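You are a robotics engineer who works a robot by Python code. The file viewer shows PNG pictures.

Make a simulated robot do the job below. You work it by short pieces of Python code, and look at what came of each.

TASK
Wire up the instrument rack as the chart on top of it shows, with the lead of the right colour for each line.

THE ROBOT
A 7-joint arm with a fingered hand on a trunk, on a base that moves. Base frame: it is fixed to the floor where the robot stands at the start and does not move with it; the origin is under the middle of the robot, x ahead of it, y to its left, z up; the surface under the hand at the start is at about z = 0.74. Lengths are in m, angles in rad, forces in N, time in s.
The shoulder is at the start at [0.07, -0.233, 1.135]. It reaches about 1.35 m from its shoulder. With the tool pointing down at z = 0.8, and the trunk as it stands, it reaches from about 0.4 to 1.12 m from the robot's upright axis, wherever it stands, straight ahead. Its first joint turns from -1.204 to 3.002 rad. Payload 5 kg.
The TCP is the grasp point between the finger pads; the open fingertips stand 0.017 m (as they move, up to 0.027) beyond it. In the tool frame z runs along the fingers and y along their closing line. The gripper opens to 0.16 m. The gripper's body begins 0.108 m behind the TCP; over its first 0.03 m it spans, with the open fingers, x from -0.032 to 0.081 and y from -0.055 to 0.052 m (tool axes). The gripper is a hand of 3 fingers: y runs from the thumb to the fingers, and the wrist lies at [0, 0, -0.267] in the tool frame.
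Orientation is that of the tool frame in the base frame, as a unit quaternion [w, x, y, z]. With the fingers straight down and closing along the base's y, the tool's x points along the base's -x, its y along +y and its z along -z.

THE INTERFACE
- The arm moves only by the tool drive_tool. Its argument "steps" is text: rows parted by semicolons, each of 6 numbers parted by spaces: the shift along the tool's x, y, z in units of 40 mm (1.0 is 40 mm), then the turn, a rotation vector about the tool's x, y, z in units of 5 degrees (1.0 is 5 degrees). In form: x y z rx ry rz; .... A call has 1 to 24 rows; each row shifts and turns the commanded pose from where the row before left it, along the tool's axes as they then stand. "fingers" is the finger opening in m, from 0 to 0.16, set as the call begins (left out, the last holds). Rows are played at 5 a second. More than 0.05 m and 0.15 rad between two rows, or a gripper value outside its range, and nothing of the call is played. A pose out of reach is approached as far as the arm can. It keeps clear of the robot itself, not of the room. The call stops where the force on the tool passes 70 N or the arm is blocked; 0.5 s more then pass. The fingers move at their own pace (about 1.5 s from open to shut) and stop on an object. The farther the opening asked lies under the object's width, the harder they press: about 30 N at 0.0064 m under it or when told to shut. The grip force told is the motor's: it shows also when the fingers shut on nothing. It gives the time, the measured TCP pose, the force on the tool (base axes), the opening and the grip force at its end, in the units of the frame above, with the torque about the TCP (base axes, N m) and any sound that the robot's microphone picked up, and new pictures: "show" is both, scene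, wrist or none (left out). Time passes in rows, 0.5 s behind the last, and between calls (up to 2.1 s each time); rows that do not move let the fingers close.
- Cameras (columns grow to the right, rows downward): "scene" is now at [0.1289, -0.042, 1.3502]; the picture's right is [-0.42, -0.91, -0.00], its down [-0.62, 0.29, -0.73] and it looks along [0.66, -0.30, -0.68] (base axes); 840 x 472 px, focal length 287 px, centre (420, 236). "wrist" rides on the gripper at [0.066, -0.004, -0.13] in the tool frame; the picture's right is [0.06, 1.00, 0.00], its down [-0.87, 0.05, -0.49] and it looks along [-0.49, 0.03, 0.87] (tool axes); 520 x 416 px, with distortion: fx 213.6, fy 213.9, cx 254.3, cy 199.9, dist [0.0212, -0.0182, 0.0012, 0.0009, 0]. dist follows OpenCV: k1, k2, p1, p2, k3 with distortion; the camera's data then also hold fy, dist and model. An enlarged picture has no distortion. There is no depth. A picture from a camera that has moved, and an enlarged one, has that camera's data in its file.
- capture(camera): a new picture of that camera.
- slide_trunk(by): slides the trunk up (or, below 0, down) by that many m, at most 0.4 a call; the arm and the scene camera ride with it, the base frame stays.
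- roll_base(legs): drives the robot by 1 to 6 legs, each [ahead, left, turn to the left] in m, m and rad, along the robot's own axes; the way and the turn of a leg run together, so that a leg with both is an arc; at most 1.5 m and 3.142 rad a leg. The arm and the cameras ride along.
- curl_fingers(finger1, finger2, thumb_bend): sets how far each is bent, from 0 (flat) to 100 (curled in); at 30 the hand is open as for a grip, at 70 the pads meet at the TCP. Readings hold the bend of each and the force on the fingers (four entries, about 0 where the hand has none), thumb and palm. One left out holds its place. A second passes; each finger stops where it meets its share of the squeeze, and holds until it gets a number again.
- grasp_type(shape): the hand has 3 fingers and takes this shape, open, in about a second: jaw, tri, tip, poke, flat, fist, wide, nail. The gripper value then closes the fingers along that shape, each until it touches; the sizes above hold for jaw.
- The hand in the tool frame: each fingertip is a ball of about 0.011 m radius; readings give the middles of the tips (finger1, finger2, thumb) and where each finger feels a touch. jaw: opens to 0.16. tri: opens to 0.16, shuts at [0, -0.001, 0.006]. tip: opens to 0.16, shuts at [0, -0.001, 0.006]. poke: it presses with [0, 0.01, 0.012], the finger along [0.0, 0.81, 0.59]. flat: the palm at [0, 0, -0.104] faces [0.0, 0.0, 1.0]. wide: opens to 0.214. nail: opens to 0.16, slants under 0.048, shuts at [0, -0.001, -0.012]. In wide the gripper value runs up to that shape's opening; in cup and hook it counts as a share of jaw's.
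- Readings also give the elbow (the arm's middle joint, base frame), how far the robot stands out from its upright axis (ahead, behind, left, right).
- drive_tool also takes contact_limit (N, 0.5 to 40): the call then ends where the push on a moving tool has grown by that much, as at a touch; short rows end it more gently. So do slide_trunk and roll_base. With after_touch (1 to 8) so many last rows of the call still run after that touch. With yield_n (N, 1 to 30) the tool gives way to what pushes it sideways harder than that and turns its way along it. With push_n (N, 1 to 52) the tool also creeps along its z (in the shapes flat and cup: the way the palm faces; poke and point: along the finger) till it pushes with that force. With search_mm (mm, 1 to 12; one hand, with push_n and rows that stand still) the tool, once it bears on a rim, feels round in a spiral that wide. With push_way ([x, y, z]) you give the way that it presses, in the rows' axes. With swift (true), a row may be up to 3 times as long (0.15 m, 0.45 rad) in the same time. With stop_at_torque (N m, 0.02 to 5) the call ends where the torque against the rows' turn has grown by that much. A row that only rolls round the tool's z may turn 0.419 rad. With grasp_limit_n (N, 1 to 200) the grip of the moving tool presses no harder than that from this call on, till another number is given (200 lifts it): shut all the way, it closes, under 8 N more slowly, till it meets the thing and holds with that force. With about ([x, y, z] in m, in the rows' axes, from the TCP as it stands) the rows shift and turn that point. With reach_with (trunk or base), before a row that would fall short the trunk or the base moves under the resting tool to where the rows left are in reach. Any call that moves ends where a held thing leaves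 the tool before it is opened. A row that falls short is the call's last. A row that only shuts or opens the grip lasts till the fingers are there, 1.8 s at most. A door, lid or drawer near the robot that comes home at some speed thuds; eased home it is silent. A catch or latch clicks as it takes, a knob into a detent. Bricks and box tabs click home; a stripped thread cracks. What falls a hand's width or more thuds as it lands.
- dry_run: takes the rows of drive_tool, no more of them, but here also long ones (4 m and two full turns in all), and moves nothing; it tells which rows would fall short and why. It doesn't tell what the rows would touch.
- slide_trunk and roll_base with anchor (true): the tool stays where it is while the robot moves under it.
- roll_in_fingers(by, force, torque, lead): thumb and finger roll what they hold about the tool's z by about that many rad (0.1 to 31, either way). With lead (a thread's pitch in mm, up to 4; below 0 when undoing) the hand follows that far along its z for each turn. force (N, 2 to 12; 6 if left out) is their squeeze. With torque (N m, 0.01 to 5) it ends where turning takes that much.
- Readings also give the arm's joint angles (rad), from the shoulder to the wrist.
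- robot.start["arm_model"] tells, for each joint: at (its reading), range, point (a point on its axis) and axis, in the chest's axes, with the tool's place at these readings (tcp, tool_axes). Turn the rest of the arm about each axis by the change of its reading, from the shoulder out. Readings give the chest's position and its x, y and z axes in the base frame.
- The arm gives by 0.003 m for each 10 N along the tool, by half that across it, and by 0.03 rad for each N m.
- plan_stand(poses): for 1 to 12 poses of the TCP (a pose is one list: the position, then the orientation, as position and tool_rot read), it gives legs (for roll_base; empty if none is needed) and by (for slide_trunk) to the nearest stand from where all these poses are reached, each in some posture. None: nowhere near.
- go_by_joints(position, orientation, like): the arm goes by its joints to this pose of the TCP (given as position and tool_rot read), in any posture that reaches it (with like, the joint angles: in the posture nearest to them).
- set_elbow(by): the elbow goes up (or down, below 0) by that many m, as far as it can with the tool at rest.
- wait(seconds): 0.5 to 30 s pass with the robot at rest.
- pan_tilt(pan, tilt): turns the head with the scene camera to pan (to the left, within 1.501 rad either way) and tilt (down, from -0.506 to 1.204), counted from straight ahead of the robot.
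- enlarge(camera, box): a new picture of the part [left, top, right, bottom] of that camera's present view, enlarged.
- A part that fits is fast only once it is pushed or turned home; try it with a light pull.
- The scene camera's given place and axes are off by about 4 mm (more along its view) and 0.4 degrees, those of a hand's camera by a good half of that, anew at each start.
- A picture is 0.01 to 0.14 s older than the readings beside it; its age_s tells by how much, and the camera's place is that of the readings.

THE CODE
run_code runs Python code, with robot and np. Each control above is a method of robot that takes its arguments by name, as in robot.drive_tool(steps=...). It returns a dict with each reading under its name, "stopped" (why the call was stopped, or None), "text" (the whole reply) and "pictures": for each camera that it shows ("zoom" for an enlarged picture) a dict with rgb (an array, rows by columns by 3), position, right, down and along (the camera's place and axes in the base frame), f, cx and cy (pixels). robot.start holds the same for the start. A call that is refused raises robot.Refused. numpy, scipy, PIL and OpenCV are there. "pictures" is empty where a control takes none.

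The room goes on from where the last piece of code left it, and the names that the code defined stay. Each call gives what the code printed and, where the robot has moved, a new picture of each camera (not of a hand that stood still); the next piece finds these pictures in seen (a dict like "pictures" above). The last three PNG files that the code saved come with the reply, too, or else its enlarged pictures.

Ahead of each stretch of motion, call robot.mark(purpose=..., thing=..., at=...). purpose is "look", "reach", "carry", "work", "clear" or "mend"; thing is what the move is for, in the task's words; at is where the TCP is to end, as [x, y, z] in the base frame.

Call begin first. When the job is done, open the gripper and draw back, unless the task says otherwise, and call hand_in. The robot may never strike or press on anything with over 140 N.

Request:
begin()

```text
The code runs in /workdir/runs/start0.
time: 0.0
position: [0.5182, -0.5327, 1.1806]
tool_rot: [-0.001, 0.0, 1.0, 0.0]
contact_force: [-0.5, -0.5, -0.1]
wrist_torque: [0.02, 0.0, 0.04]
width: 0.16
finger_force: 0.1
shape: jaw
bend: [30.0, 30.0, 30.0]
finger forces: [0.0, 0.0, 0.0, 0.0, 0.1, 0.0]
fingertips: [[0.0149, 0.0902, 0.0071], [-0.0144, 0.0898, 0.0064], [0.0, -0.0919, 0.0049]]
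joint angles: [0.058, 2.361, 0.195, 2.002, -1.396, 0.806, 0.564]
elbow: [0.0796, -0.6219, 1.5398]
trunk travel left (down, up): [-0.525, 0.415]
robot x, y, heading: [0.0007, 0.0012, -0.003]
stands out: [0.579, 0.28, 0.28, 0.731]
chest position: [0.0025, -0.006, 1.1339]
chest axes: [[1.0, 0.0, -0.002], [0.0, 1.0, 0.0051], [0.002, -0.0051, 1.0]]
head pan, tilt: [-0.431, 0.749]
at 0 s; pictures: scene, wrist
```

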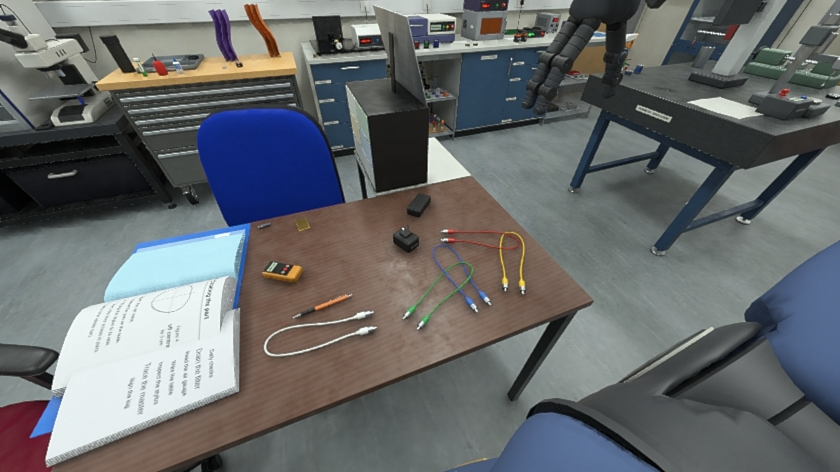

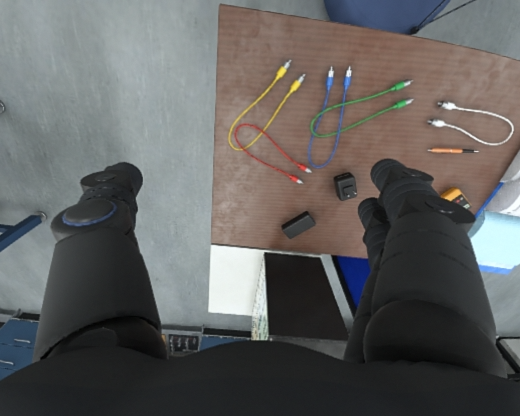

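```python
import numpy as np, cv2, json
from PIL import Image
print({k:v for k,v in robot.start.items() if k not in('pictures','text')})
for k,p in robot.start['pictures'].items():
    print(k,{a:b for a,b in p.items() if a!='rgb'})
r=robot.enlarge(camera='scene',box=[320,0,500,210])
Image.fromarray(r['pictures']['zoom']['rgb']).save('a.png')
print({a:b for a,b in r['pictures']['zoom'].items() if a!='rgb'}, r['pictures']['zoom']['rgb'].shape)
r=robot.enlarge(camera='scene',box=[380,190,560,340])
Image.fromarray(r['pictures']['zoom']['rgb']).save('b.png')
r=robot.enlarge(camera='wrist',box=[200,40,440,220])
Image.fromarray(r['pictures']['zoom']['rgb']).save('c.png')
```

```text
{'stopped': None, 'time': 0.0, 'position': [0.5182, -0.5327, 1.1806], 'tool_rot': [-0.001, 0.0, 1.0, 0.0], 'contact_force': [-0.5, -0.5, -0.1], 'wrist_torque': [0.02, 0.0, 0.04], 'width': 0.16, 'finger_force': 0.1, 'shape': 'jaw', 'bend': [30.0, 30.0, 30.0], 'finger forces': [0.0, 0.0, 0.0, 0.0, 0.1, 0.0], 'fingertips': [[0.0149, 0.0902, 0.0071], [-0.0144, 0.0898, 0.0064], [0.0, -0.0919, 0.0049]], 'joint angles': [0.058, 2.361, 0.195, 2.002, -1.396, 0.806, 0.564], 'elbow': [0.0796, -0.6219, 1.5398], 'trunk travel left (down, up)': [-0.525, 0.415], 'robot x, y, heading': [0.0007, 0.0012, -0.003], 'stands out': [0.579, 0.28, 0.28, 0.731], 'chest position': [0.0025, -0.006, 1.1339], 'chest axes': [[1.0, 0.0, -0.002], [0.0, 1.0, 0.0051], [0.002, -0.0051, 1.0]], 'head pan, tilt': [-0.431, 0.749], 'arm_model': {'at': [0.05812, 2.36073, 0.19513, 2.00207, -1.39626, 0.80687, 0.56339], 'range': [[-1.15192, 2.96706], [-0.40143, 2.56563], [-2.56563, 2.56563], [0.03491, 2.51327], [-1.46608, 1.46608], [-2.00713, 2.00713], [-3.00197, 3.00197]], 'point': [[0.0677, -0.1395, 0.0014], [0.0677, -0.2274, 0.0018], [0.0605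, -0.3454, 0.1219], [0.0803, -0.6155, 0.4094], [0.4759, -0.4596, 0.3854], [0.5124, -0.5177, 0.3209], [0.5126, -0.5182, 0.2659]], 'axis': [[0.0, -1.0, 0.0051], [-0.9982, -0.0003, -0.0601], [-0.0427, -0.7003, 0.7126], [-0.2351, 0.7002, 0.6741], [0.3672, -0.5781, 0.7286], [0.8455, 0.534, -0.0024], [0.0031, -0.0093, -1.0]], 'slides': [False, False, False, False, False, False, False], 'tcp': [0.5132, -0.5202, 0.0541], 'tool_axes': [[-1.0, 0.0001, -0.0031], [0.0001, 1.0, -0.0093], [0.0031, -0.0093, -1.0]]}}
scene {'position': array([ 0.1289, -0.042 ,  1.3502]), 'right': array([-0.4182, -0.9084, -0.0038]), 'down': array([-0.6197,  0.2883, -0.73  ]), 'along': array([ 0.6642, -0.3029, -0.6835]), 'f': 287.2, 'cx': 420.0, 'cy': 236.0, 'age_s': 0.078}
wrist {'position': array([ 0.4515, -0.5369,  1.3105]), 'right': array([-6.210e-02,  9.981e-01,  2.000e-04]), 'down': array([0.8698, 0.0541, 0.4904]), 'along': array([ 0.4895,  0.0306, -0.8715]), 'f': 213.6, 'cx': 254.3, 'cy': 199.9, 'fy': 213.9, 'dist': array([ 0.0212, -0.0182,  0.0012,  0.0009,  0.    ]), 'model': 'radial', 'age_s': 0.089}
{'position': array([ 0.1289, -0.042 ,  1.3502]), 'right': array([-0.4182, -0.9084, -0.0038]), 'down': array([-0.6197,  0.2883, -0.73  ]), 'along': array([ 0.6642, -0.3029, -0.6835]), 'f': 645.6, 'cx': 442.5, 'cy': 530.4, 'age_s': 0.078} (472, 840, 3)
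at 0 s; pictures: a.png, b.png, c.png
```

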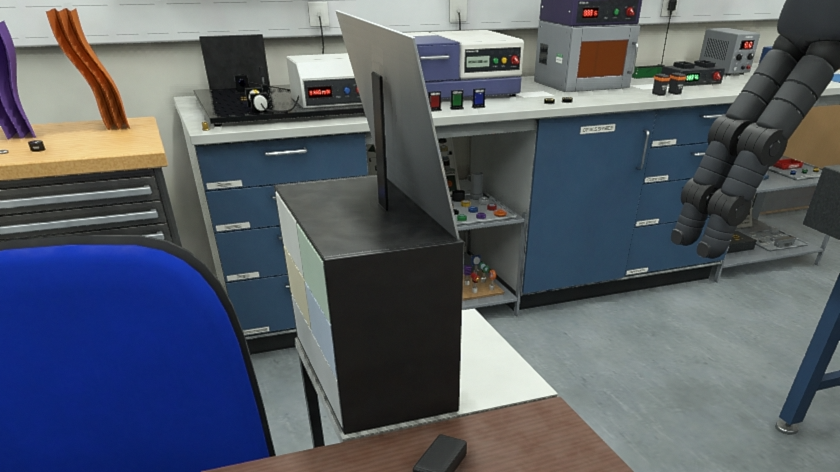

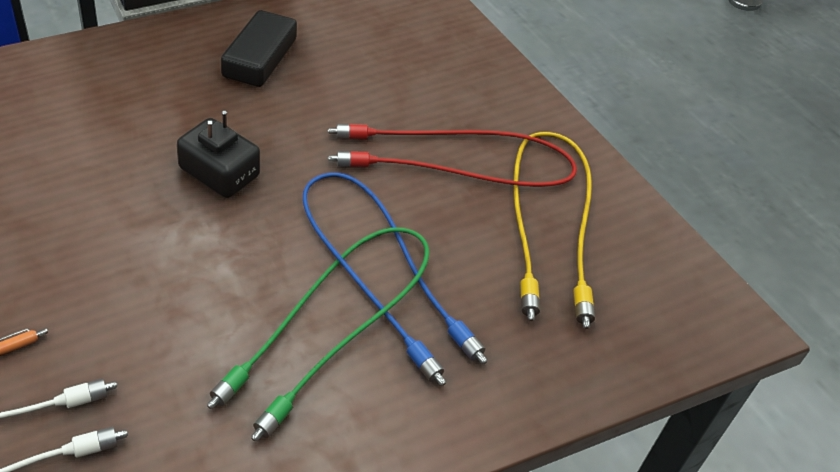

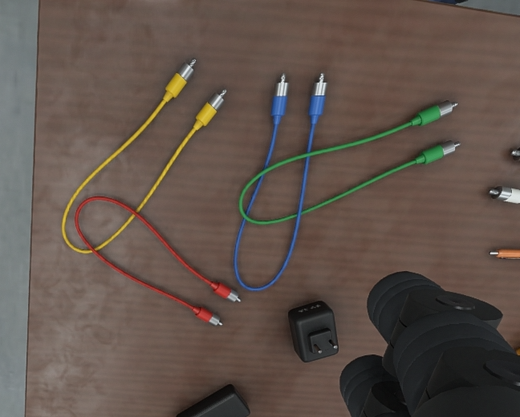

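```python
def ray(p,u,v):
    if 'dist' in p and p.get('dist') is not None:
        K=np.array([[p['f'],0,p['cx']],[0,p.get('fy',p['f']),p['cy']],[0,0,1]])
        x,y=cv2.undistortPoints(np.array([[[u,v]]],float),K,np.array(p['dist']))[0,0]
    else:
        x=(u-p['cx'])/p['f'];y=(v-p['cy'])/p.get('fy',p['f'])
    d=np.array(p['along'])+x*np.array(p['right'])+y*np.array(p['down'])
    return np.array(p['position']),d/np.linalg.norm(d)
def onz(p,u,v,z):
    o,d=ray(p,u,v);return o+d*(z-o[2])/d[2]
def proj(p,X):
    X=np.array(X,float)-p['position']
    x=X@p['right'];y=X@p['down'];z=X@p['along']
    x/=z;y/=z
    if p.get('dist') is not None:
        k1,k2,p1,p2,k3=p['dist'];r2=x*x+y*y;s=1+k1*r2+k2*r2*r2
        x,y=x*s+2*p1*x*y+p2*(r2+2*x*x),y*s+p1*(r2+2*y*y)+2*p2*x*y
    return np.array([p['cx']+p['f']*x,p['cy']+p.get('fy',p['f'])*y])
def tri(obs):
    A=np.zeros((3,3));b=np.zeros(3)
    for p,u,v in obs:
        o,d=ray(p,u,v);M=np.eye(3)-np.outer(d,d);A+=M;b+=M@o
    X=np.linalg.solve(A,b)
    return X,[np.round(proj(p,X)-[u,v],1) for p,u,v in obs]
np.set_printoptions(precision=4,suppress=True,linewidth=160)
S0=robot.start['pictures']['scene'];W0=robot.start['pictures']['wrist']
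print('table corners',onz(S0,593,302,.74),onz(S0,471,177,.74),onz(S0,50,470,.74))
print(onz(W0,219,4,.74),onz(W0,211,243,.74))
print(tri([(S0,593,302),(W0,219,4)]),tri([(S0,471,177),(W0,211,243)]))
print('white', tri([(S0,437,138),(W0,208,312)]))
print('rack',tri([(S0,428,108),(W0,265,252)]), onz(S0,376,193,.72),onz(S0,427,183,.72))
print('floor',[onz(S0,u,v,0) for u,v in [(512,398),(657,252),(572,192),(745,222),(455,135),(210,470),(190,200),(545,120)]])
r=robot.enlarge(camera='wrist',box=[180,220,400,380])
Image.fromarray(r['pictures']['zoom']['rgb']).save('a.png')
r=robot.enlarge(camera='scene',box=[330,70,430,200])
Image.fromarray(r['pictures']['zoom']['rgb']).save('b.png')
```

```text
table corners [ 0.3218 -0.6024  0.74  ] [ 0.9482 -0.6399  0.74  ] [0.4634 0.4862 0.74  ]
[ 0.3236 -0.6165  0.74  ] [ 0.9511 -0.6554  0.74  ]
(array([ 0.3235, -0.6164,  0.7275]), [array([1.5, 0.4]), array([0.9, 1.8])]) (array([ 0.9709, -0.6587,  0.7206]), [array([0.4, 0.4]), array([0.2, 0.6])])
white (array([ 1.3294, -0.682 ,  0.7406]), [array([-0.3, -0.6]), array([-0.1, -0.9])])
rack (array([ 0.7997, -0.4445,  1.0283]), [array([23.5, 19.8]), array([25.4, 34.8])]) [ 1.0309 -0.2693  0.72  ] [ 1.0111 -0.4763  0.72  ]
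floor [array([ 0.3514, -0.5731,  0.    ]), array([ 0.6572, -1.9661,  0.    ]), array([ 1.3947, -1.9904,  0.    ]), array([ 0.5868, -2.8262,  0.    ]), array([ 2.7556, -1.6695,  0.    ]), array([0.6212, 0.5891, 0.    ]), array([2.5975, 0.8485, 0.    ]), array([ 2.6628, -2.8604,  0.    ])]
at 0 s; pictures: a.png, b.png
```

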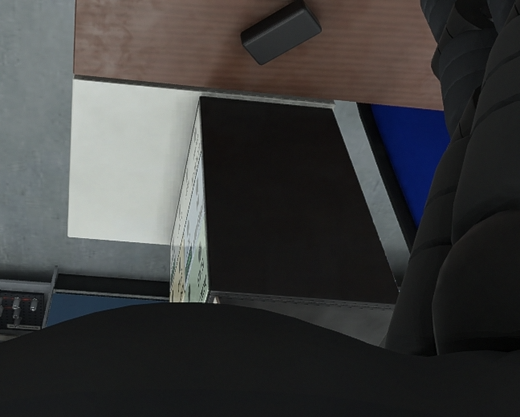

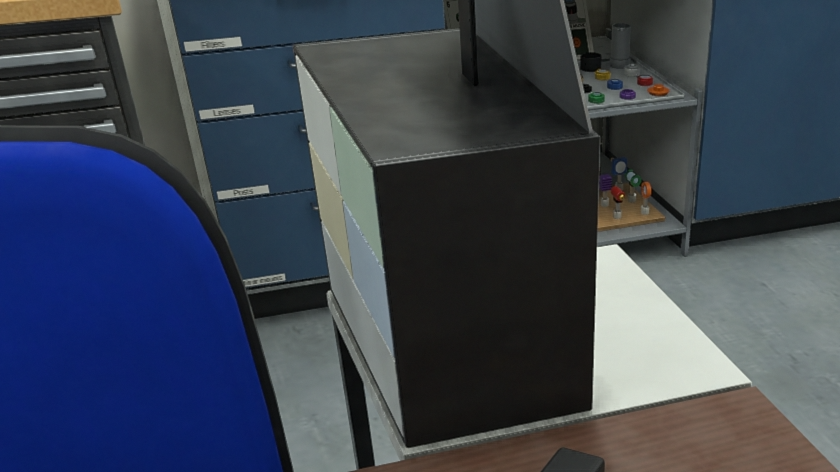

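```python
robot.mark(purpose='look',thing='floor on the way to the front of the instrument rack',at=robot.start['position'])
r=robot.pan_tilt(pan=-1.45,tilt=0.75)
S1=r['pictures']['scene']
print(r['text'])
print({a:b for a,b in S1.items() if a!='rgb'})
```

```text
time: 1.7
position: [0.5182, -0.5331, 1.1804]
tool_rot: [-0.001, 0.0, 1.0, 0.001]
contact_force: [0.1, 0.3, 0.8]
wrist_torque: [-0.01, -0.01, 0.0]
width: 0.16
finger_force: 0.0
shape: jaw
bend: [30.0, 30.0, 30.0]
finger forces: [0.1, 0.1, 0.1, 0.1, 0.0, 0.1]
fingertips: [[0.0149, 0.0902, 0.0071], [-0.0144, 0.0898, 0.0064], [0.0, -0.0919, 0.0049]]
joint angles: [0.058, 2.361, 0.194, 2.0, -1.396, 0.808, 0.562]
elbow: [0.0844, -0.621, 1.5401]
trunk travel left (down, up): [-0.525, 0.415]
robot x, y, heading: [0.0007, 0.0012, -0.003]
stands out: [0.579, 0.28, 0.28, 0.731]
chest position: [0.0025, -0.006, 1.1339]
chest axes: [[1.0, 0.0, -0.002], [0.0, 1.0, 0.0051], [0.002, -0.0051, 1.0]]
head pan, tilt: [-1.452, 0.749]
{'position': array([ 0.0627, -0.0902,  1.3501]), 'right': array([-0.9929, -0.1189,  0.0014]), 'down': array([-0.0824,  0.68  , -0.7286]), 'along': array([ 0.0857, -0.7235, -0.685 ]), 'f': 287.2, 'cx': 420.0, 'cy': 236.0, 'age_s': 0.063}
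at 2 s; pictures: scene, wrist
```

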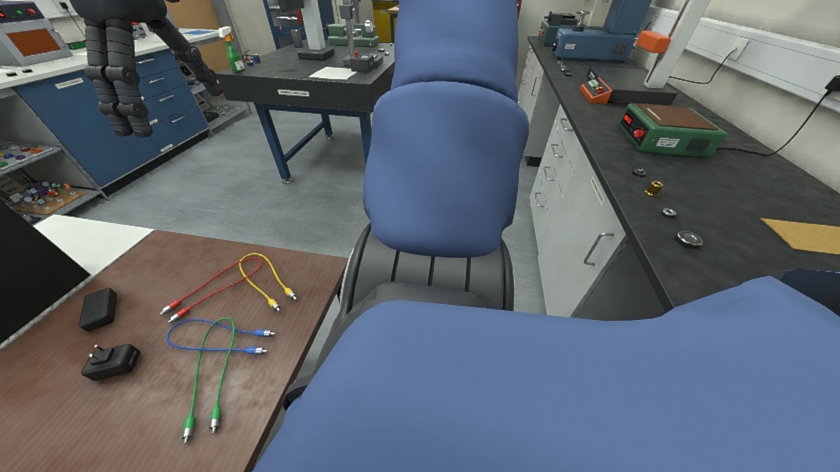

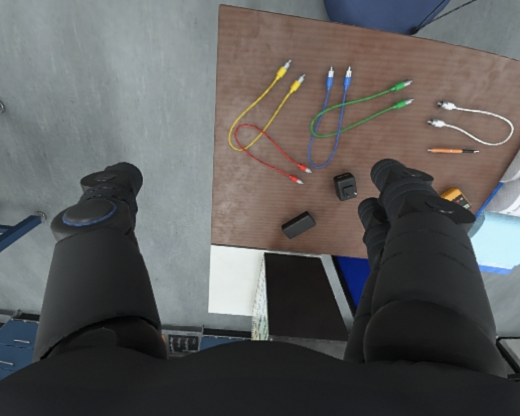

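```python
print('bench bottom',[onz(S1,u,v,0.0) for u,v in [(545,310),(532,215),(527,165)]])
for z in(0.85,0.9,0.95):print('bench top',z,[onz(S1,u,v,z) for u,v in [(672,305),(600,170),(545,70),(528,40)]])
print('opt table legs',[onz(S1,u,v,0.0) for u,v in [(287,181),(330,138),(105,198),(210,135)]])
print('opt table top',[onz(S1,u,v,0.9) for u,v in [(218,75),(370,84)]])
print(tri([(S0,593,302),(W0,219,4),(S1,348,257)]),tri([(S0,471,177),(W0,211,243),(S1,155,229)]))
print(tri([(S0,437,138),(W0,208,312),(S1,50,215)]))
print('desk near edge',onz(S0,593,302,.73),onz(S0,400,378,.73),onz(S0,220,445,.73))
```

```text
bench bottom [array([-0.5065, -1.0191,  0.    ]), array([-0.5693, -1.8433,  0.    ]), array([-0.6436, -2.5955,  0.    ])]
bench top 0.85 [array([-0.4062, -0.4771,  0.85  ]), array([-0.4383, -1.0139,  0.85  ]), array([-0.5049, -2.3095,  0.85  ]), array([-0.5555, -3.3815,  0.85  ])]
bench top 0.9 [array([-0.3594, -0.4384,  0.9   ]), array([-0.3882, -0.9215,  0.9   ]), array([-0.4482, -2.0876,  0.9   ]), array([-0.4937, -3.0524,  0.9   ])]
bench top 0.95 [array([-0.3125, -0.3998,  0.95  ]), array([-0.3381, -0.8292,  0.95  ]), array([-0.3914, -1.8657,  0.95  ]), array([-0.4319, -2.7234,  0.95  ])]
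opt table legs [array([ 1.4503, -2.0646,  0.    ]), array([ 1.3761, -2.9283,  0.    ]), array([ 2.7751, -1.6529,  0.    ]), array([ 2.7035, -2.841 ,  0.    ])]
opt table top [array([ 1.4091, -1.7461,  0.9   ]), array([ 0.5166, -1.6865,  0.9   ])]
(array([ 0.3264, -0.6139,  0.7401]), [array([ 1.9, -3.1]), array([1.3, 1.9]), array([1.7, 2.3])]) (array([ 0.9574, -0.6524,  0.7408]), [array([ 1.4, -2. ]), array([0.9, 1.6]), array([2.8, 3.2])])
(array([ 1.3288, -0.6758,  0.7493]), [array([-1.4, -2.1]), array([1., 1.]), array([8.4, 1.3])])
desk near edge [ 0.325  -0.6115  0.73  ] [ 0.3587 -0.0997  0.73  ] [0.387 0.234 0.73 ]
at 2 s; pictures: none, as the robot has not moved
```

```python
def zoom(cam,box,name=None):
    r=robot.enlarge(camera=cam,box=[int(round(b)) for b in box]);p=r['pictures']['zoom']
    if name: Image.fromarray(p['rgb']).save(name)
    return p
Z1=zoom('scene',[140,270,320,370],'a.png')
Z2=zoom('scene',[140,375,280,454],'b.png')
Z3=zoom('wrist',[265,45,425,173],'c.png')
for p in (Z1,Z2,Z3):print({a:b for a,b in p.items() if a!='rgb'},p['rgb'].shape)
```

```text
{'position': array([ 0.0627, -0.0902,  1.3501]), 'right': array([-0.9929, -0.1189,  0.0014]), 'down': array([-0.0824,  0.68  , -0.7286]), 'along': array([ 0.0857, -0.7235, -0.685 ]), 'f': 1340.4, 'cx': 1306.7, 'cy': -156.0, 'age_s': 0.063} (472, 840, 3)
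{'position': array([ 0.0627, -0.0902,  1.3501]), 'right': array([-0.9929, -0.1189,  0.0014]), 'down': array([-0.0824,  0.68  , -0.7286]), 'along': array([ 0.0857, -0.7235, -0.685 ]), 'f': 1716.1, 'cx': 1674.7, 'cy': -830.5, 'age_s': 0.063} (472, 840, 3)
{'position': array([ 0.4511, -0.5373,  1.3111]), 'right': array([-0.0627,  0.9981,  0.001 ]), 'down': array([0.87  , 0.0542, 0.4899]), 'along': array([ 0.489 ,  0.0317, -0.8718]), 'f': 694.2, 'cx': -34.3, 'cy': 504.2, 'age_s': 0.075} (417, 520, 3)
at 2 s; pictures: a.png, b.png, c.png
```

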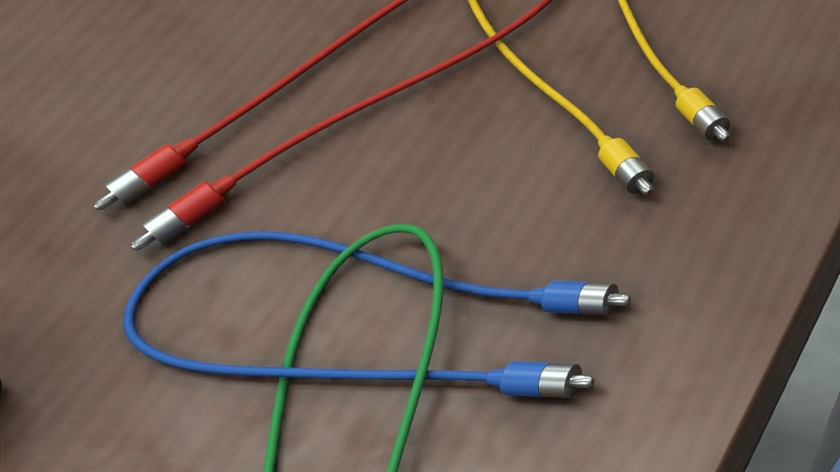

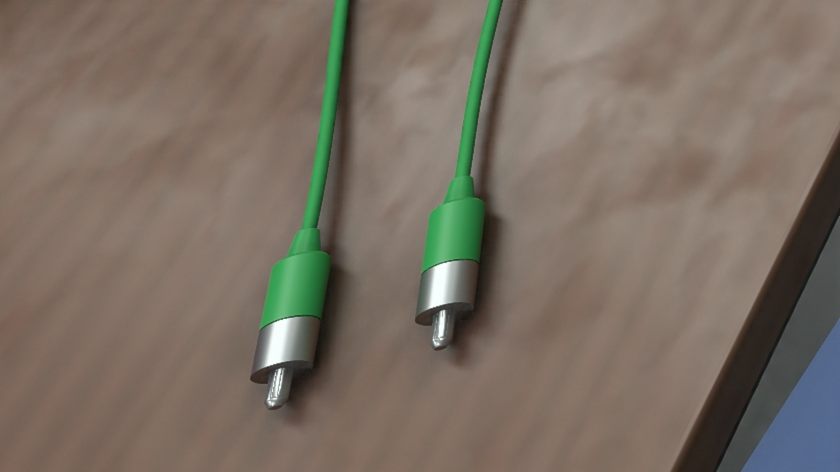

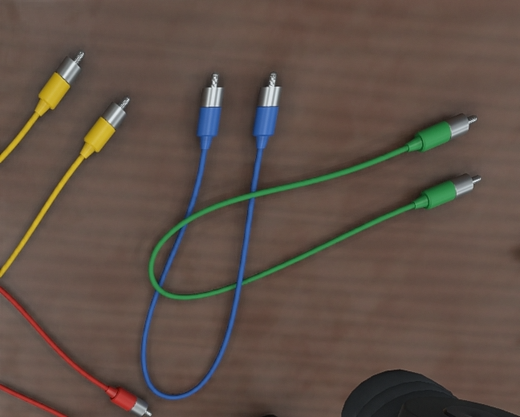

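```python
for nm,a,b in [('blue1 tip',(630,301),(216,74)),('blue2 tip',(593,382),(274,73)),('y1 tip',(726,138),(82,52)),('y2 tip',(650,191),(128,98)),
               ('blue1 tail',(530,296),(205,149)),('blue2 tail',(488,378),(261,149))]:
    print(nm,tri([(Z1,*a),(Z3,*b)]))
for nm,a,b in [('g1 tip',(440,347),(478,117)),('g2 tip',(274,407),(481,178)),('g1 tail',(464,178),(407,148)),('g2 tail',(310,230),(415,205))]:
    print(nm,tri([(Z2,*a),(Z3,*b)]))
z=0.749
pts=[(593,382),(573,381),(541,379),(503,378),(488,378)]
P=[onz(Z1,*p,z) for p in pts];print(P,[np.linalg.norm(P[0]-q) for q in P])
print('dia',np.linalg.norm(onz(Z2,260,328,z)-onz(Z2,320,322,z)))
from scipy.spatial.transform import Rotation as Rot
AM=robot.start['arm_model']
def q2R(q): return Rot.from_quat([q[1],q[2],q[3],q[0]]).as_matrix()
def R2q(R):
    x,y,z,w=Rot.from_matrix(R).as_quat();return [w,x,y,z]
AX=np.array(AM['axis']);AX/=np.linalg.norm(AX,axis=1)[:,None];PT=np.array(AM['point']);Q0=np.array(AM['at']);RG=np.array(AM['range'])
T0=np.array(AM['tool_axes']).T;U,_,Vt=np.linalg.svd(T0);T0=U@Vt
def fk(q,full=False):
    R=np.eye(3);t=np.zeros(3);ps=[];ax=[]
    for i in range(7):
        ps.append(R@PT[i]+t);ax.append(R@AX[i])
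        Ri=Rot.from_rotvec(AX[i]*(q[i]-Q0[i])).as_matrix()
        t=t+R@(PT[i]-Ri@PT[i]);R=R@Ri
    p=R@np.array(AM['tcp'])+t
    return (p,R@T0,np.array(ps),np.array(ax)) if full else (p,R@T0)
print(fk(Q0,True))
```

```text
blue1 tip (array([ 0.4178, -0.3665,  0.7542]), [array([ 3.7, -1.4]), array([1.3, 2.4])])
blue2 tip (array([ 0.415 , -0.327 ,  0.7546]), [array([ 4.6, -1.8]), array([1.4, 2.7])])
y1 tip (array([ 0.4115, -0.4595,  0.7551]), [array([ 4. , -1.7]), array([1.8, 3.1])])
y2 tip (array([ 0.4358, -0.4241,  0.7554]), [array([ 3.9, -1.5]), array([1.5, 2.6])])
blue1 tail (array([ 0.4642, -0.3631,  0.7558]), [array([ 6.7, -2.3]), array([2.1, 3.7])])
blue2 tail (array([ 0.4617, -0.3231,  0.7556]), [array([ 7.1, -2.4]), array([2.1, 3.6])])
g1 tip (array([ 0.4323, -0.1774,  0.7565]), [array([11.1, -4.5]), array([2. , 3.5])])
g2 tip (array([ 0.4701, -0.1584,  0.7562]), [array([12.7, -4.8]), array([2.1, 3.4])])
g1 tail (array([ 0.4541, -0.2195,  0.7556]), [array([ 9.2, -3.3]), array([1.7, 3. ])])
g2 tail (array([ 0.4905, -0.2004,  0.7571]), [array([10.2, -3.4]), array([1.8, 2.9])])
[array([ 0.4199, -0.3282,  0.749 ]), array([ 0.4292, -0.3275,  0.749 ]), array([ 0.4443, -0.3267,  0.749 ]), array([ 0.4619, -0.325 ,  0.749 ]), array([ 0.4687, -0.3242,  0.749 ])] [np.float64(0.0), np.float64(0.009360227353734311), np.float64(0.02444559136793154), np.float64(0.0420862512772586), np.float64(0.048965667700287194)]
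dia 0.01701903697037305
(array([ 0.5132, -0.5202,  0.0541]), array([[-1.    ,  0.0001,  0.0031],
       [ 0.0001,  1.    , -0.0093],
       [-0.0031, -0.0093, -1.    ]]), array([[ 0.0677, -0.1395,  0.0014],
       [ 0.0677, -0.2274,  0.0018],
       [ 0.0605, -0.3454,  0.1219],
       [ 0.0803, -0.6155,  0.4094],
       [ 0.4759, -0.4596,  0.3854],
       [ 0.5124, -0.5177,  0.3209],
       [ 0.5126, -0.5182,  0.2659]]), array([[ 0.    , -1.    ,  0.0051],
       [-0.9982, -0.0003, -0.0601],
       [-0.0427, -0.7003,  0.7126],
       [-0.2351,  0.7002,  0.6741],
       [ 0.3672, -0.5781,  0.7286],
       [ 0.8455,  0.534 , -0.0024],
       [ 0.0031, -0.0093, -1.    ]]))
at 2 s; pictures: none, as the robot has not moved
```

```python
def Rz(a): return Rot.from_rotvec([0,0,a]).as_matrix()
def toolR(yaw,pitch,roll=0):
    # yaw: heading of the plug; pitch: lean of the fingers from straight down toward that heading
    R=Rz(yaw)@Rot.from_rotvec([roll,0,0]).as_matrix()@Rot.from_rotvec([0,-pitch,0]).as_matrix()@np.diag([-1,1,-1.])
    return R
def ik(p,R,q0,it=150,mid=0.02):
    q=np.array(q0,float)
    for k in range(it):
        pp,RR,ps,ax=fk(q,True)
        e=np.r_[p-pp,0.3*Rot.from_matrix(R@RR.T).as_rotvec()]
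        J=np.vstack([np.cross(ax,pp-ps).T,0.3*ax.T])
        Ji=J.T@np.linalg.inv(J@J.T+1e-4*np.eye(6))
        s=(q-RG.mean(1))/(RG[:,1]-RG[:,0])*2
        dq=Ji@e+(np.eye(7)-Ji@J)@(-mid*s**3*5)
        m=np.abs(dq).max()
        if m>0.2:dq*=0.2/m
        q=np.clip(q+dq,RG[:,0],RG[:,1])
        if m<1e-4:break
    pp,RR=fk(q)
    return q,np.linalg.norm(p-pp),np.linalg.norm(Rot.from_matrix(R@RR.T).as_rotvec())
def ikw(p,R,stand,zc=1.134,q0=Q0,**k):
    B=Rz(stand[2]);c=np.array([stand[0],stand[1],zc])
    return ik(B.T@(np.array(p)-c),B.T@R,q0,**k)
d=np.radians
poses={'blue':([0.45,-0.345,0.75],d(183)),'green':([0.47,-0.2,0.75],d(115)),'yellow':([0.45,-0.46,0.75],d(150)),'red':([0.66,-0.43,0.75],d(50)),
 'rackLL':([1.05,-0.51,0.79],d(86.5)),'rackUR':([1.32,-0.52,1.03],d(86.5)),'rackLR':([1.32,-0.52,0.79],d(86.5))}
for st in [(0.65,-1.15,d(86.5)),(0.8,-1.15,d(86.5)),(0.8,-1.05,d(86.5)),(0.95,-1.1,d(86.5))]:
    print(st)
    for n,(p,y) in poses.items():
        q,e1,e2=ikw(p,toolR(y,d(35)),st)
        print('  ',n,q.round(2),round(e1,3),round(e2,3),'margin',np.minimum(q-RG[:,0],RG[:,1]-q).min().round(2),'elbow',fk(q,True)[2][3].round(2))
```

```text
(0.65, -1.15, np.float64(1.509709802975095))
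   blue [-1.15  2.57  0.95  1.69 -0.34  0.31 -0.08] 0.305 0.381 margin 0.0 elbow [ 0.52 -0.51  0.18]
   green [-1.15  2.57  1.03  1.7  -0.69 -0.35  1.03] 0.41 0.486 margin 0.0 elbow [ 0.52 -0.51  0.19]
   yellow [-1.15  2.57  1.01  2.07 -0.48 -0.33  0.57] 0.26 0.363 margin 0.0 elbow [ 0.52 -0.51  0.18]
   red [-1.15  2.57  1.03  2.09 -1.47 -0.28  2.74] 0.306 0.618 margin 0.0 elbow [ 0.52 -0.51  0.19]
   rackLL [-0.76  2.19  0.36  2.36 -0.62 -0.56  1.05] 0.0 0.0 margin 0.15 elbow [ 0.33 -0.68  0.22]
   rackUR [ 0.23  2.   -0.19  2.05 -0.86  0.1   0.57] 0.0 0.0 margin 0.46 elbow [ 0.05 -0.74  0.23]
   rackLR [ 0.28  1.71 -0.52  2.05 -0.73 -0.23  0.37] 0.0 0.0 margin 0.46 elbow [ 0.08 -0.79  0.07]
(0.8, -1.15, np.float64(1.509709802975095))
   blue [-1.15  2.57  1.03  1.68 -0.36  0.21  0.03] 0.448 0.538 margin 0.0 elbow [ 0.52 -0.51  0.19]
   green [-1.15  2.57  1.11  1.71 -0.8  -0.43  1.22] 0.567 0.668 margin 0.0 elbow [ 0.52 -0.5   0.19]
   yellow [-1.15  2.57  1.11  2.04 -0.57 -0.42  0.75] 0.425 0.568 margin 0.0 elbow [ 0.52 -0.5   0.19]
   red [-1.15  2.57  1.09  2.05 -1.47 -0.19  2.95] 0.433 0.878 margin 0.0 elbow [ 0.52 -0.5   0.19]
   rackLL [-0.96  2.53  0.64  2.42 -0.84 -0.64  1.56] 0.0 0.0 margin 0.03 elbow [ 0.47 -0.53  0.25]
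   rackUR [-0.02  2.07  0.13  2.27 -0.9  -0.02  0.89] 0.0 0.0 margin 0.24 elbow [ 0.11 -0.72  0.28]
   rackLR [-0.49  1.92  0.13  2.27 -0.63 -0.42  0.71] 0.0 0.0 margin 0.24 elbow [ 0.19 -0.75  0.16]
(0.8, -1.05, np.float64(1.509709802975095))
   blue [-1.15  2.57  1.06  1.86 -0.38  0.07  0.1 ] 0.404 0.517 margin 0.0 elbow [ 0.52 -0.5   0.19]
   green [-1.15  2.57  1.13  1.88 -0.9  -0.52  1.39] 0.527 0.676 margin 0.0 elbow [ 0.52 -0.5   0.19]
   yellow [-1.15  2.57  1.14  2.22 -0.67 -0.58  0.93] 0.419 0.618 margin 0.0 elbow [ 0.52 -0.5   0.19]
   red [-1.15  2.57  1.12  2.23 -1.47 -0.18  3.  ] 0.397 0.775 margin 0.0 elbow [ 0.52 -0.5   0.19]
   rackLL [-0.95  2.57  0.61  2.51 -0.95 -0.78  1.8 ] 0.072 0.119 margin 0.0 elbow [ 0.48 -0.51  0.26]
   rackUR [ 0.37  2.07 -0.18  2.44 -0.92  0.01  0.89] 0.0 0.0 margin 0.07 elbow [ 0.01 -0.72  0.26]
   rackLR [ 0.26  1.77 -0.56  2.43 -0.75 -0.48  0.62] 0.0 0.0 margin 0.08 elbow [ 0.08 -0.78  0.1 ]
(0.95, -1.1, np.float64(1.509709802975095))
   blue [-1.15  2.57  1.11  1.75 -0.39  0.04  0.18] 0.576 0.686 margin 0.0 elbow [ 0.52 -0.5   0.19]
   green [-1.15  2.57  1.18  1.8  -0.98 -0.54  1.53] 0.71 0.874 margin 0.0 elbow [ 0.52 -0.5   0.19]
   yellow [-1.15  2.57  1.2   2.11 -0.73 -0.58  1.04] 0.589 0.802 margin 0.0 elbow [ 0.52 -0.5   0.19]
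   red [-1.15  2.57  1.17  2.08 -1.47 -0.13  3.  ] 0.546 0.921 margin 0.0 elbow [ 0.52 -0.5   0.19]
   rackLL [-1.15  2.57  0.98  2.5  -1.32 -0.64  2.21] 0.114 0.301 margin 0.0 elbow [ 0.52 -0.51  0.18]
   rackUR [-0.19  2.23  0.43  2.51 -0.92 -0.09  1.31] 0.0 0.0 margin 0.01 elbow [ 0.17 -0.66  0.35]
   rackLR [-0.76  2.22  0.35  2.5  -0.66 -0.67  1.16] 0.0 0.0 margin 0.02 elbow [ 0.33 -0.67  0.23]
at 2 s; pictures: none, as the robot has not moved
```

```python
import time
rng=np.random.default_rng(0)
def rv2R(v):
    a=np.linalg.norm(v)
    if a<1e-12:return np.eye(3)
    k=v/a;K=np.array([[0,-k[2],k[1]],[k[2],0,-k[0]],[-k[1],k[0],0]])
    return np.eye(3)+np.sin(a)*K+(1-np.cos(a))*K@K
KS=[np.array([[0,-k[2],k[1]],[k[2],0,-k[0]],[-k[1],k[0],0]]) for k in AX];K2=[k@k for k in KS];TCP0=np.array(AM['tcp'])
def fk(q,full=False):
    R=np.eye(3);t=np.zeros(3);ps=np.zeros((7,3));ax=np.zeros((7,3))
    for i in range(7):
        ps[i]=R@PT[i]+t;ax[i]=R@AX[i];a=q[i]-Q0[i]
        Ri=np.eye(3)+np.sin(a)*KS[i]+(1-np.cos(a))*K2[i]
        t=t+R@(PT[i]-Ri@PT[i]);R=R@Ri
    p=R@TCP0+t
    return (p,R@T0,ps,ax) if full else (p,R@T0)
def best(p,R,st,zc=1.134,n=10):
    out=[]
    for i in range(n):
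        q0=RG[:,0]+(RG[:,1]-RG[:,0])*rng.uniform(.15,.85,7)
        q,e1,e2=ikw(p,R,st,zc,q0,it=80)
        if e1<2e-3 and e2<0.01: out.append((np.minimum(q-RG[:,0],RG[:,1]-q).min(),q))
    out.sort(key=lambda a:-a[0]);return out
t=time.time()
for st in [(0.5,-1.15,d(86.5)),(0.75,-1.15,d(86.5)),(0.85,-1.15,d(110))]:
    print(st)
    for n,(p,y) in poses.items():
        o=best(p,toolR(y,d(35)),st,zc=1.2,n=8)
        print('  ',n,len(o),[(round(m,2),q.round(2),fk(q,True)[2][3].round(2)) for m,q in o[:1]])
print(time.time()-t)
```

```text
(0.5, -1.15, np.float64(1.509709802975095))
   blue 6 [(np.float64(0.53), array([ 1.4 ,  0.47, -1.62,  1.54, -0.94,  0.21, -0.6 ]), array([ 0.58, -0.45, -0.09]))]
   green 6 [(np.float64(0.54), array([ 1.36,  0.38, -1.56,  1.51, -0.92, -0.5 ,  0.42]), array([ 0.59, -0.4 , -0.11]))]
   yellow 3 [(np.float64(0.49), array([ 1.2 ,  0.6 , -1.45,  2.02, -0.97, -0.42,  0.06]), array([ 0.52, -0.52, -0.17]))]
   red 4 [(np.float64(0.06), array([ 1.79,  0.24, -2.2 ,  2.  , -1.4 , -0.46,  2.43]), array([ 0.61, -0.33,  0.1 ]))]
   rackLL 7 [(np.float64(0.35), array([ 0.36,  1.43, -0.54,  2.16, -0.93, -0.52,  0.44]), array([ 0.13, -0.78, -0.07]))]
   rackUR 7 [(np.float64(0.62), array([ 0.27,  1.94, -0.43,  1.8 , -0.73,  0.19,  0.3 ]), array([ 0.05, -0.76,  0.2 ]))]
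   rackLR 8 [(np.float64(0.77), array([ 0.79,  1.65, -1.12,  1.75, -0.63, -0.06,  0.09]), array([ 0.07, -0.79,  0.03]))]
(0.75, -1.15, np.float64(1.509709802975095))
   blue 3 [(np.float64(0.49), array([ 1.37,  0.08, -1.58,  1.3 , -0.95,  0.11, -0.5 ]), array([ 0.62, -0.24, -0.11]))]
   green 5 [(np.float64(0.37), array([ 1.25, -0.03, -1.38,  1.17, -1.01, -0.69,  0.36]), array([ 0.6 , -0.17, -0.17]))]
   yellow 4 [(np.float64(0.49), array([ 1.28,  0.15, -1.56,  1.76, -0.97, -0.52,  0.26]), array([ 0.61, -0.27, -0.15]))]
   red 1 [(np.float64(0.02), array([ 1.77, -0.2 , -2.13,  1.69, -1.44, -0.23,  2.54]), array([ 0.6 , -0.08,  0.09]))]
   rackLL 7 [(np.float64(0.16), array([ 1.41,  1.02, -1.66,  2.35, -1.27, -0.8 ,  1.23]), array([ 0.39, -0.69, -0.05]))]
   rackUR 7 [(np.float64(0.29), array([ 0.02,  1.92,  0.01,  2.23, -0.9 , -0.11,  0.73]), array([ 0.1 , -0.75,  0.2 ]))]
   rackLR 7 [(np.float64(0.36), array([ 0.34,  1.5 , -0.58,  2.16, -0.85, -0.48,  0.41]), array([ 0.12, -0.79, -0.04]))]
(0.85, -1.15, np.float64(1.9198621771937625))
   blue 6 [(np.float64(0.51), array([ 1.3 ,  0.44, -1.46,  1.45, -0.95, -0.03, -0.37]), array([ 0.57, -0.43, -0.13]))]
   green 7 [(np.float64(0.45), array([ 0.76,  0.05, -0.45,  1.34, -0.88, -1.36, -0.32]), array([ 0.48, -0.24, -0.38]))]
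   yellow 6 [(np.float64(0.45), array([ 1.27,  0.42, -1.5 ,  1.83, -1.02, -0.62,  0.45]), array([ 0.57, -0.42, -0.15]))]
   red 1 [(np.float64(0.01), array([ 1.8 ,  0.05, -2.22,  1.76, -1.46, -0.14,  2.73]), array([ 0.62, -0.22,  0.11]))]
   rackLL 0 []
   rackUR 7 [(np.float64(0.06), array([ 2.42,  0.12,  1.72,  2.46,  1.12, -0.15,  0.93]), array([ 0.44, -0.33,  0.41]))]
   rackLR 7 [(np.float64(0.15), array([-0.85,  0.91,  0.95,  2.37, -1.3 , -0.64,  0.46]), array([-0.16, -0.69, -0.22]))]
6.79306173324585
at 2 s; pictures: none, as the robot has not moved
```

```python
QS=np.array([1.2,0.6,-1.45,1.8,-0.9,-0.3,0.1])
res=[]
for X in(0.45,0.6,0.75):
  for Y in(-1.25,-1.35):
    for h in(75,86.5,100):
      for zc in (1.134,1.3):
        ms=[]
        for n,(p,y) in poses.items():
            q,e1,e2=ikw(p,toolR(y,d(35)),(X,Y,d(h)),zc,QS,it=60)
            ms.append(np.minimum(q-RG[:,0],RG[:,1]-q).min() if e1<2e-3 and e2<0.01 else -e1-e2)
        res.append((min(ms),X,Y,h,zc,np.round(ms,2)))
res.sort(key=lambda a:-a[0])
print(list(poses))
for r_ in res[:14]:print(r_)
```

```text
['blue', 'green', 'yellow', 'red', 'rackLL', 'rackUR', 'rackLR']
(np.float64(0.09512850781053594), 0.45, -1.25, 75, 1.134, array([0.45, 0.47, 0.5 , 0.1 , 0.41, 0.18, 0.48]))
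(np.float64(0.09264819590264661), 0.45, -1.35, 86.5, 1.3, array([0.52, 0.5 , 0.58, 0.09, 0.68, 0.38, 0.72]))
(np.float64(0.08708098711593237), 0.45, -1.35, 75, 1.134, array([0.28, 0.24, 0.5 , 0.09, 0.42, 0.22, 0.46]))
(np.float64(0.08324048645193577), 0.45, -1.35, 75, 1.3, array([0.19, 0.08, 0.56, 0.1 , 0.61, 0.39, 0.64]))
(np.float64(0.08105443639752763), 0.45, -1.25, 75, 1.3, array([0.47, 0.43, 0.56, 0.08, 0.64, 0.38, 0.68]))
(np.float64(0.07680415303295929), 0.45, -1.35, 100, 1.3, array([0.48, 0.67, 0.62, 0.08, 0.79, 0.52, 0.97]))
(np.float64(0.07290440667347875), 0.45, -1.35, 86.5, 1.134, array([0.44, 0.49, 0.5 , 0.07, 0.43, 0.15, 0.49]))
(np.float64(0.06994519769309959), 0.45, -1.25, 86.5, 1.134, array([0.45, 0.46, 0.49, 0.07, 0.45, 0.09, 0.56]))
(np.float64(0.06879683037547757), 0.45, -1.25, 86.5, 1.3, array([0.49, 0.64, 0.58, 0.07, 0.68, 0.41, 0.83]))
(np.float64(0.06316961662224863), 0.6, -1.25, 75, 1.134, array([0.33, 0.25, 0.5 , 0.06, 0.33, 0.18, 0.46]))
(np.float64(0.05927317424574907), 0.6, -1.25, 86.5, 1.134, array([0.47, 0.44, 0.49, 0.06, 0.31, 0.08, 0.54]))
(np.float64(0.04429154458458129), 0.6, -1.35, 86.5, 1.134, array([0.42, 0.34, 0.5 , 0.04, 0.34, 0.14, 0.48]))
(np.float64(0.036929467086629364), 0.45, -1.25, 100, 1.3, array([0.51, 0.64, 0.64, 0.04, 0.59, 0.69, 0.86]))
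(np.float64(0.036827527212522915), 0.6, -1.35, 100, 1.3, array([0.51, 0.65, 0.6 , 0.04, 0.64, 0.5 , 0.95]))
at 2 s; pictures: none, as the robot has not moved
```

```python
robot.mark(purpose='reach',thing='front of the instrument rack and the leads',at=[1.09,-0.77,1.18])
r=robot.roll_base(legs=[[-0.038,-0.72,0],[-0.02,-0.994,1.658]])
print(r['text'])
if not r['stopped']:
    robot.mark(purpose='look',thing='chart and instrument rack',at=r['position'])
    r=robot.pan_tilt(pan=-0.45,tilt=0.48)
    S2=r['pictures']['scene'];print({a:b for a,b in S2.items() if a!='rgb'})
```

```text
time: 13.5
position: [1.0571, -0.6986, 1.18]
tool_rot: [0.001, 0.757, -0.653, 0.002]
contact_force: [-0.2, -0.2, 0.0]
wrist_torque: [-0.05, 0.03, 0.0]
width: 0.1601
finger_force: 0.1
shape: jaw
bend: [30.0, 30.0, 30.0]
finger forces: [0.0, 0.0, 0.1, 0.1, 0.0, 0.0]
fingertips: [[0.0147, 0.0895, 0.0055], [-0.0148, 0.0904, 0.0054], [0.0, -0.0919, 0.0049]]
joint angles: [0.058, 2.361, 0.195, 2.002, -1.396, 0.81, 0.564]
elbow: [1.2129, -1.1145, 1.5403]
trunk travel left (down, up): [-0.525, 0.415]
robot x, y, heading: [0.6088, -1.2892, 1.721]
stands out: [0.579, 0.28, 0.28, 0.732]
chest position: [0.6153, -1.287, 1.1338]
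chest axes: [[-0.1483, 0.9889, -0.0022], [-0.9889, -0.1483, 0.0059], [0.0055, 0.0031, 1.0]]
head pan, tilt: [-1.452, 0.749]
cut short: leg 2
{'position': array([ 0.6344, -1.1487,  1.3739]), 'right': array([ 0.9549, -0.2969, -0.0037]), 'down': array([-0.1416, -0.4445, -0.8845]), 'along': array([ 0.261 ,  0.8452, -0.4665]), 'f': 287.2, 'cx': 420.0, 'cy': 236.0, 'age_s': 0.069}
at 15 s; pictures: scene, wrist
```

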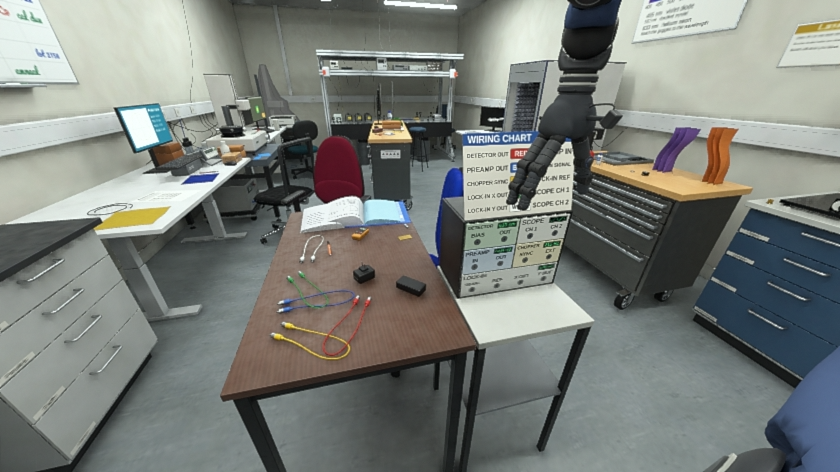

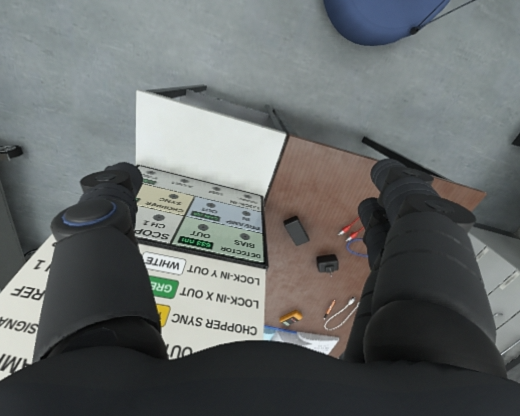

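```python
W2=seen['wrist']
ZC=zoom('scene',[435,125,605,221],'a.png')
ZP=zoom('scene',[440,210,590,300],'b.png')
ZW=zoom('wrist',[0,150,290,382])
Image.fromarray(ZW['rgb'][::-1,::-1]).resize((1040,832),Image.LANCZOS).save('c.png')
```

```text
at 15 s; pictures: a.png, b.png, c.png
```

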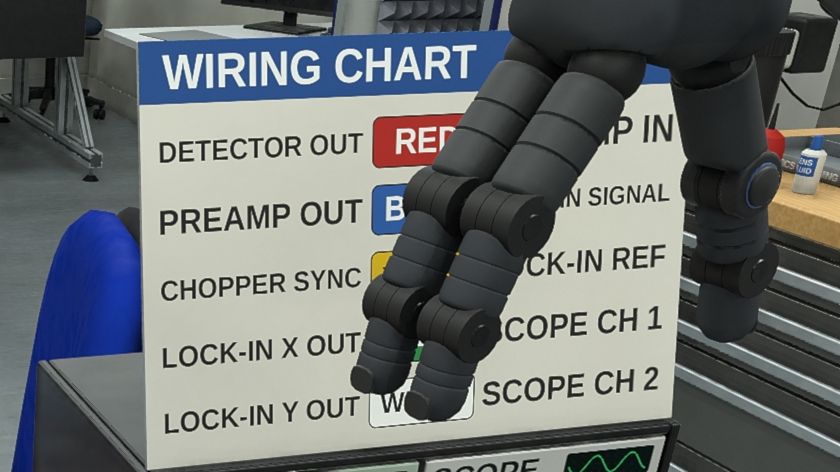

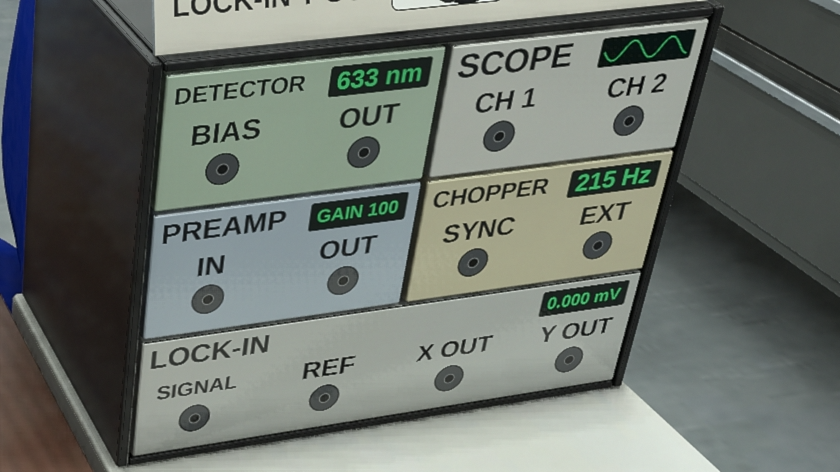

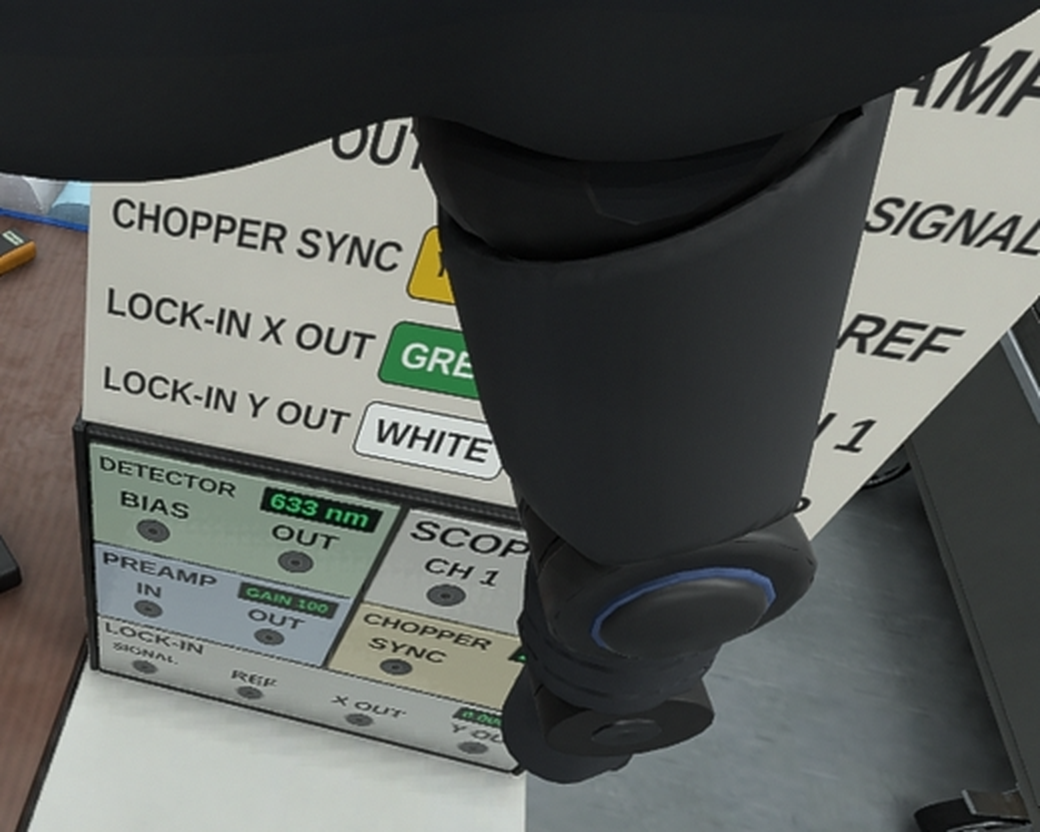

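```python
names=[['BIAS','DETOUT','CH1','CH2'],['PREIN','PREOUT','SYNC','EXT'],['SIGNAL','REF','XOUT','YOUT']]
sp={'BIAS':(222,169),'DETOUT':(363,152),'CH1':(499,136),'CH2':(628,121),'PREIN':(207,299),'PREOUT':(343,280),'SYNC':(473,262),'EXT':(597,245),'SIGNAL':(194,417),'REF':(324,397),'XOUT':(448,378),'YOUT':(569,359)}
wp={'BIAS':(153,530),'DETOUT':(295,561),'CH1':(446,595),'PREIN':(148,608),'PREOUT':(268,636),'SYNC':(396,666),'SIGNAL':(145,665),'REF':(250,692),'XOUT':(359,718),'YOUT':(474,747)}
H,Wd=ZW['rgb'].shape[:2]
for n in wp:
    u,v=wp[n];u=Wd-1-((u+.5)*Wd/1040-.5);v=H-1-((v+.5)*H/832-.5)
    print(n,tri([(ZP,*sp[n]),(ZW,u,v)]))
z=zoom('scene',[462,245,522,300]);Image.fromarray(z['rgb'][:,150:690]).resize((1080,944),Image.LANCZOS).save('a.png')
z=zoom('wrist',[165,185,265,265]);Image.fromarray(z['rgb'][::-1,::-1]).resize((1040,832),Image.LANCZOS).save('b.png')
ZL=zoom('scene',[255,225,440,370],'c.png')
```

```text
BIAS (array([ 1.028 , -0.4692,  0.9467]), [array([1.9, 1.9]), array([0.4, 1.2])])
DETOUT (array([ 1.1187, -0.4742,  0.9458]), [array([2.1, 1.7]), array([0.5, 1.2])])
CH1 (array([ 1.2103, -0.4794,  0.9445]), [array([2.8, 1.6]), array([0.8, 1.4])])
PREIN (array([ 1.0275, -0.469 ,  0.8557]), [array([2.6, 2.2]), array([0.5, 1.3])])
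PREOUT (array([ 1.1177, -0.4751,  0.8559]), [array([2.3, 1.6]), array([0.5, 1.1])])
SYNC (array([ 1.2097, -0.4795,  0.854 ]), [array([3. , 1.6]), array([0.8, 1.3])])
SIGNAL (array([ 1.0276, -0.4679,  0.7646]), [array([2.7, 2.1]), array([0.5, 1.2])])
REF (array([ 1.1183, -0.4743,  0.764 ]), [array([3.4, 2.2]), array([0.7, 1.3])])
XOUT (array([ 1.2093, -0.4785,  0.7621]), [array([3.4, 1.7]), array([0.8, 1.3])])
YOUT (array([ 1.301 , -0.4845,  0.7616]), [array([4.3, 1.6]), array([1.2, 1.5])])
at 15 s; pictures: a.png, b.png, c.png
```

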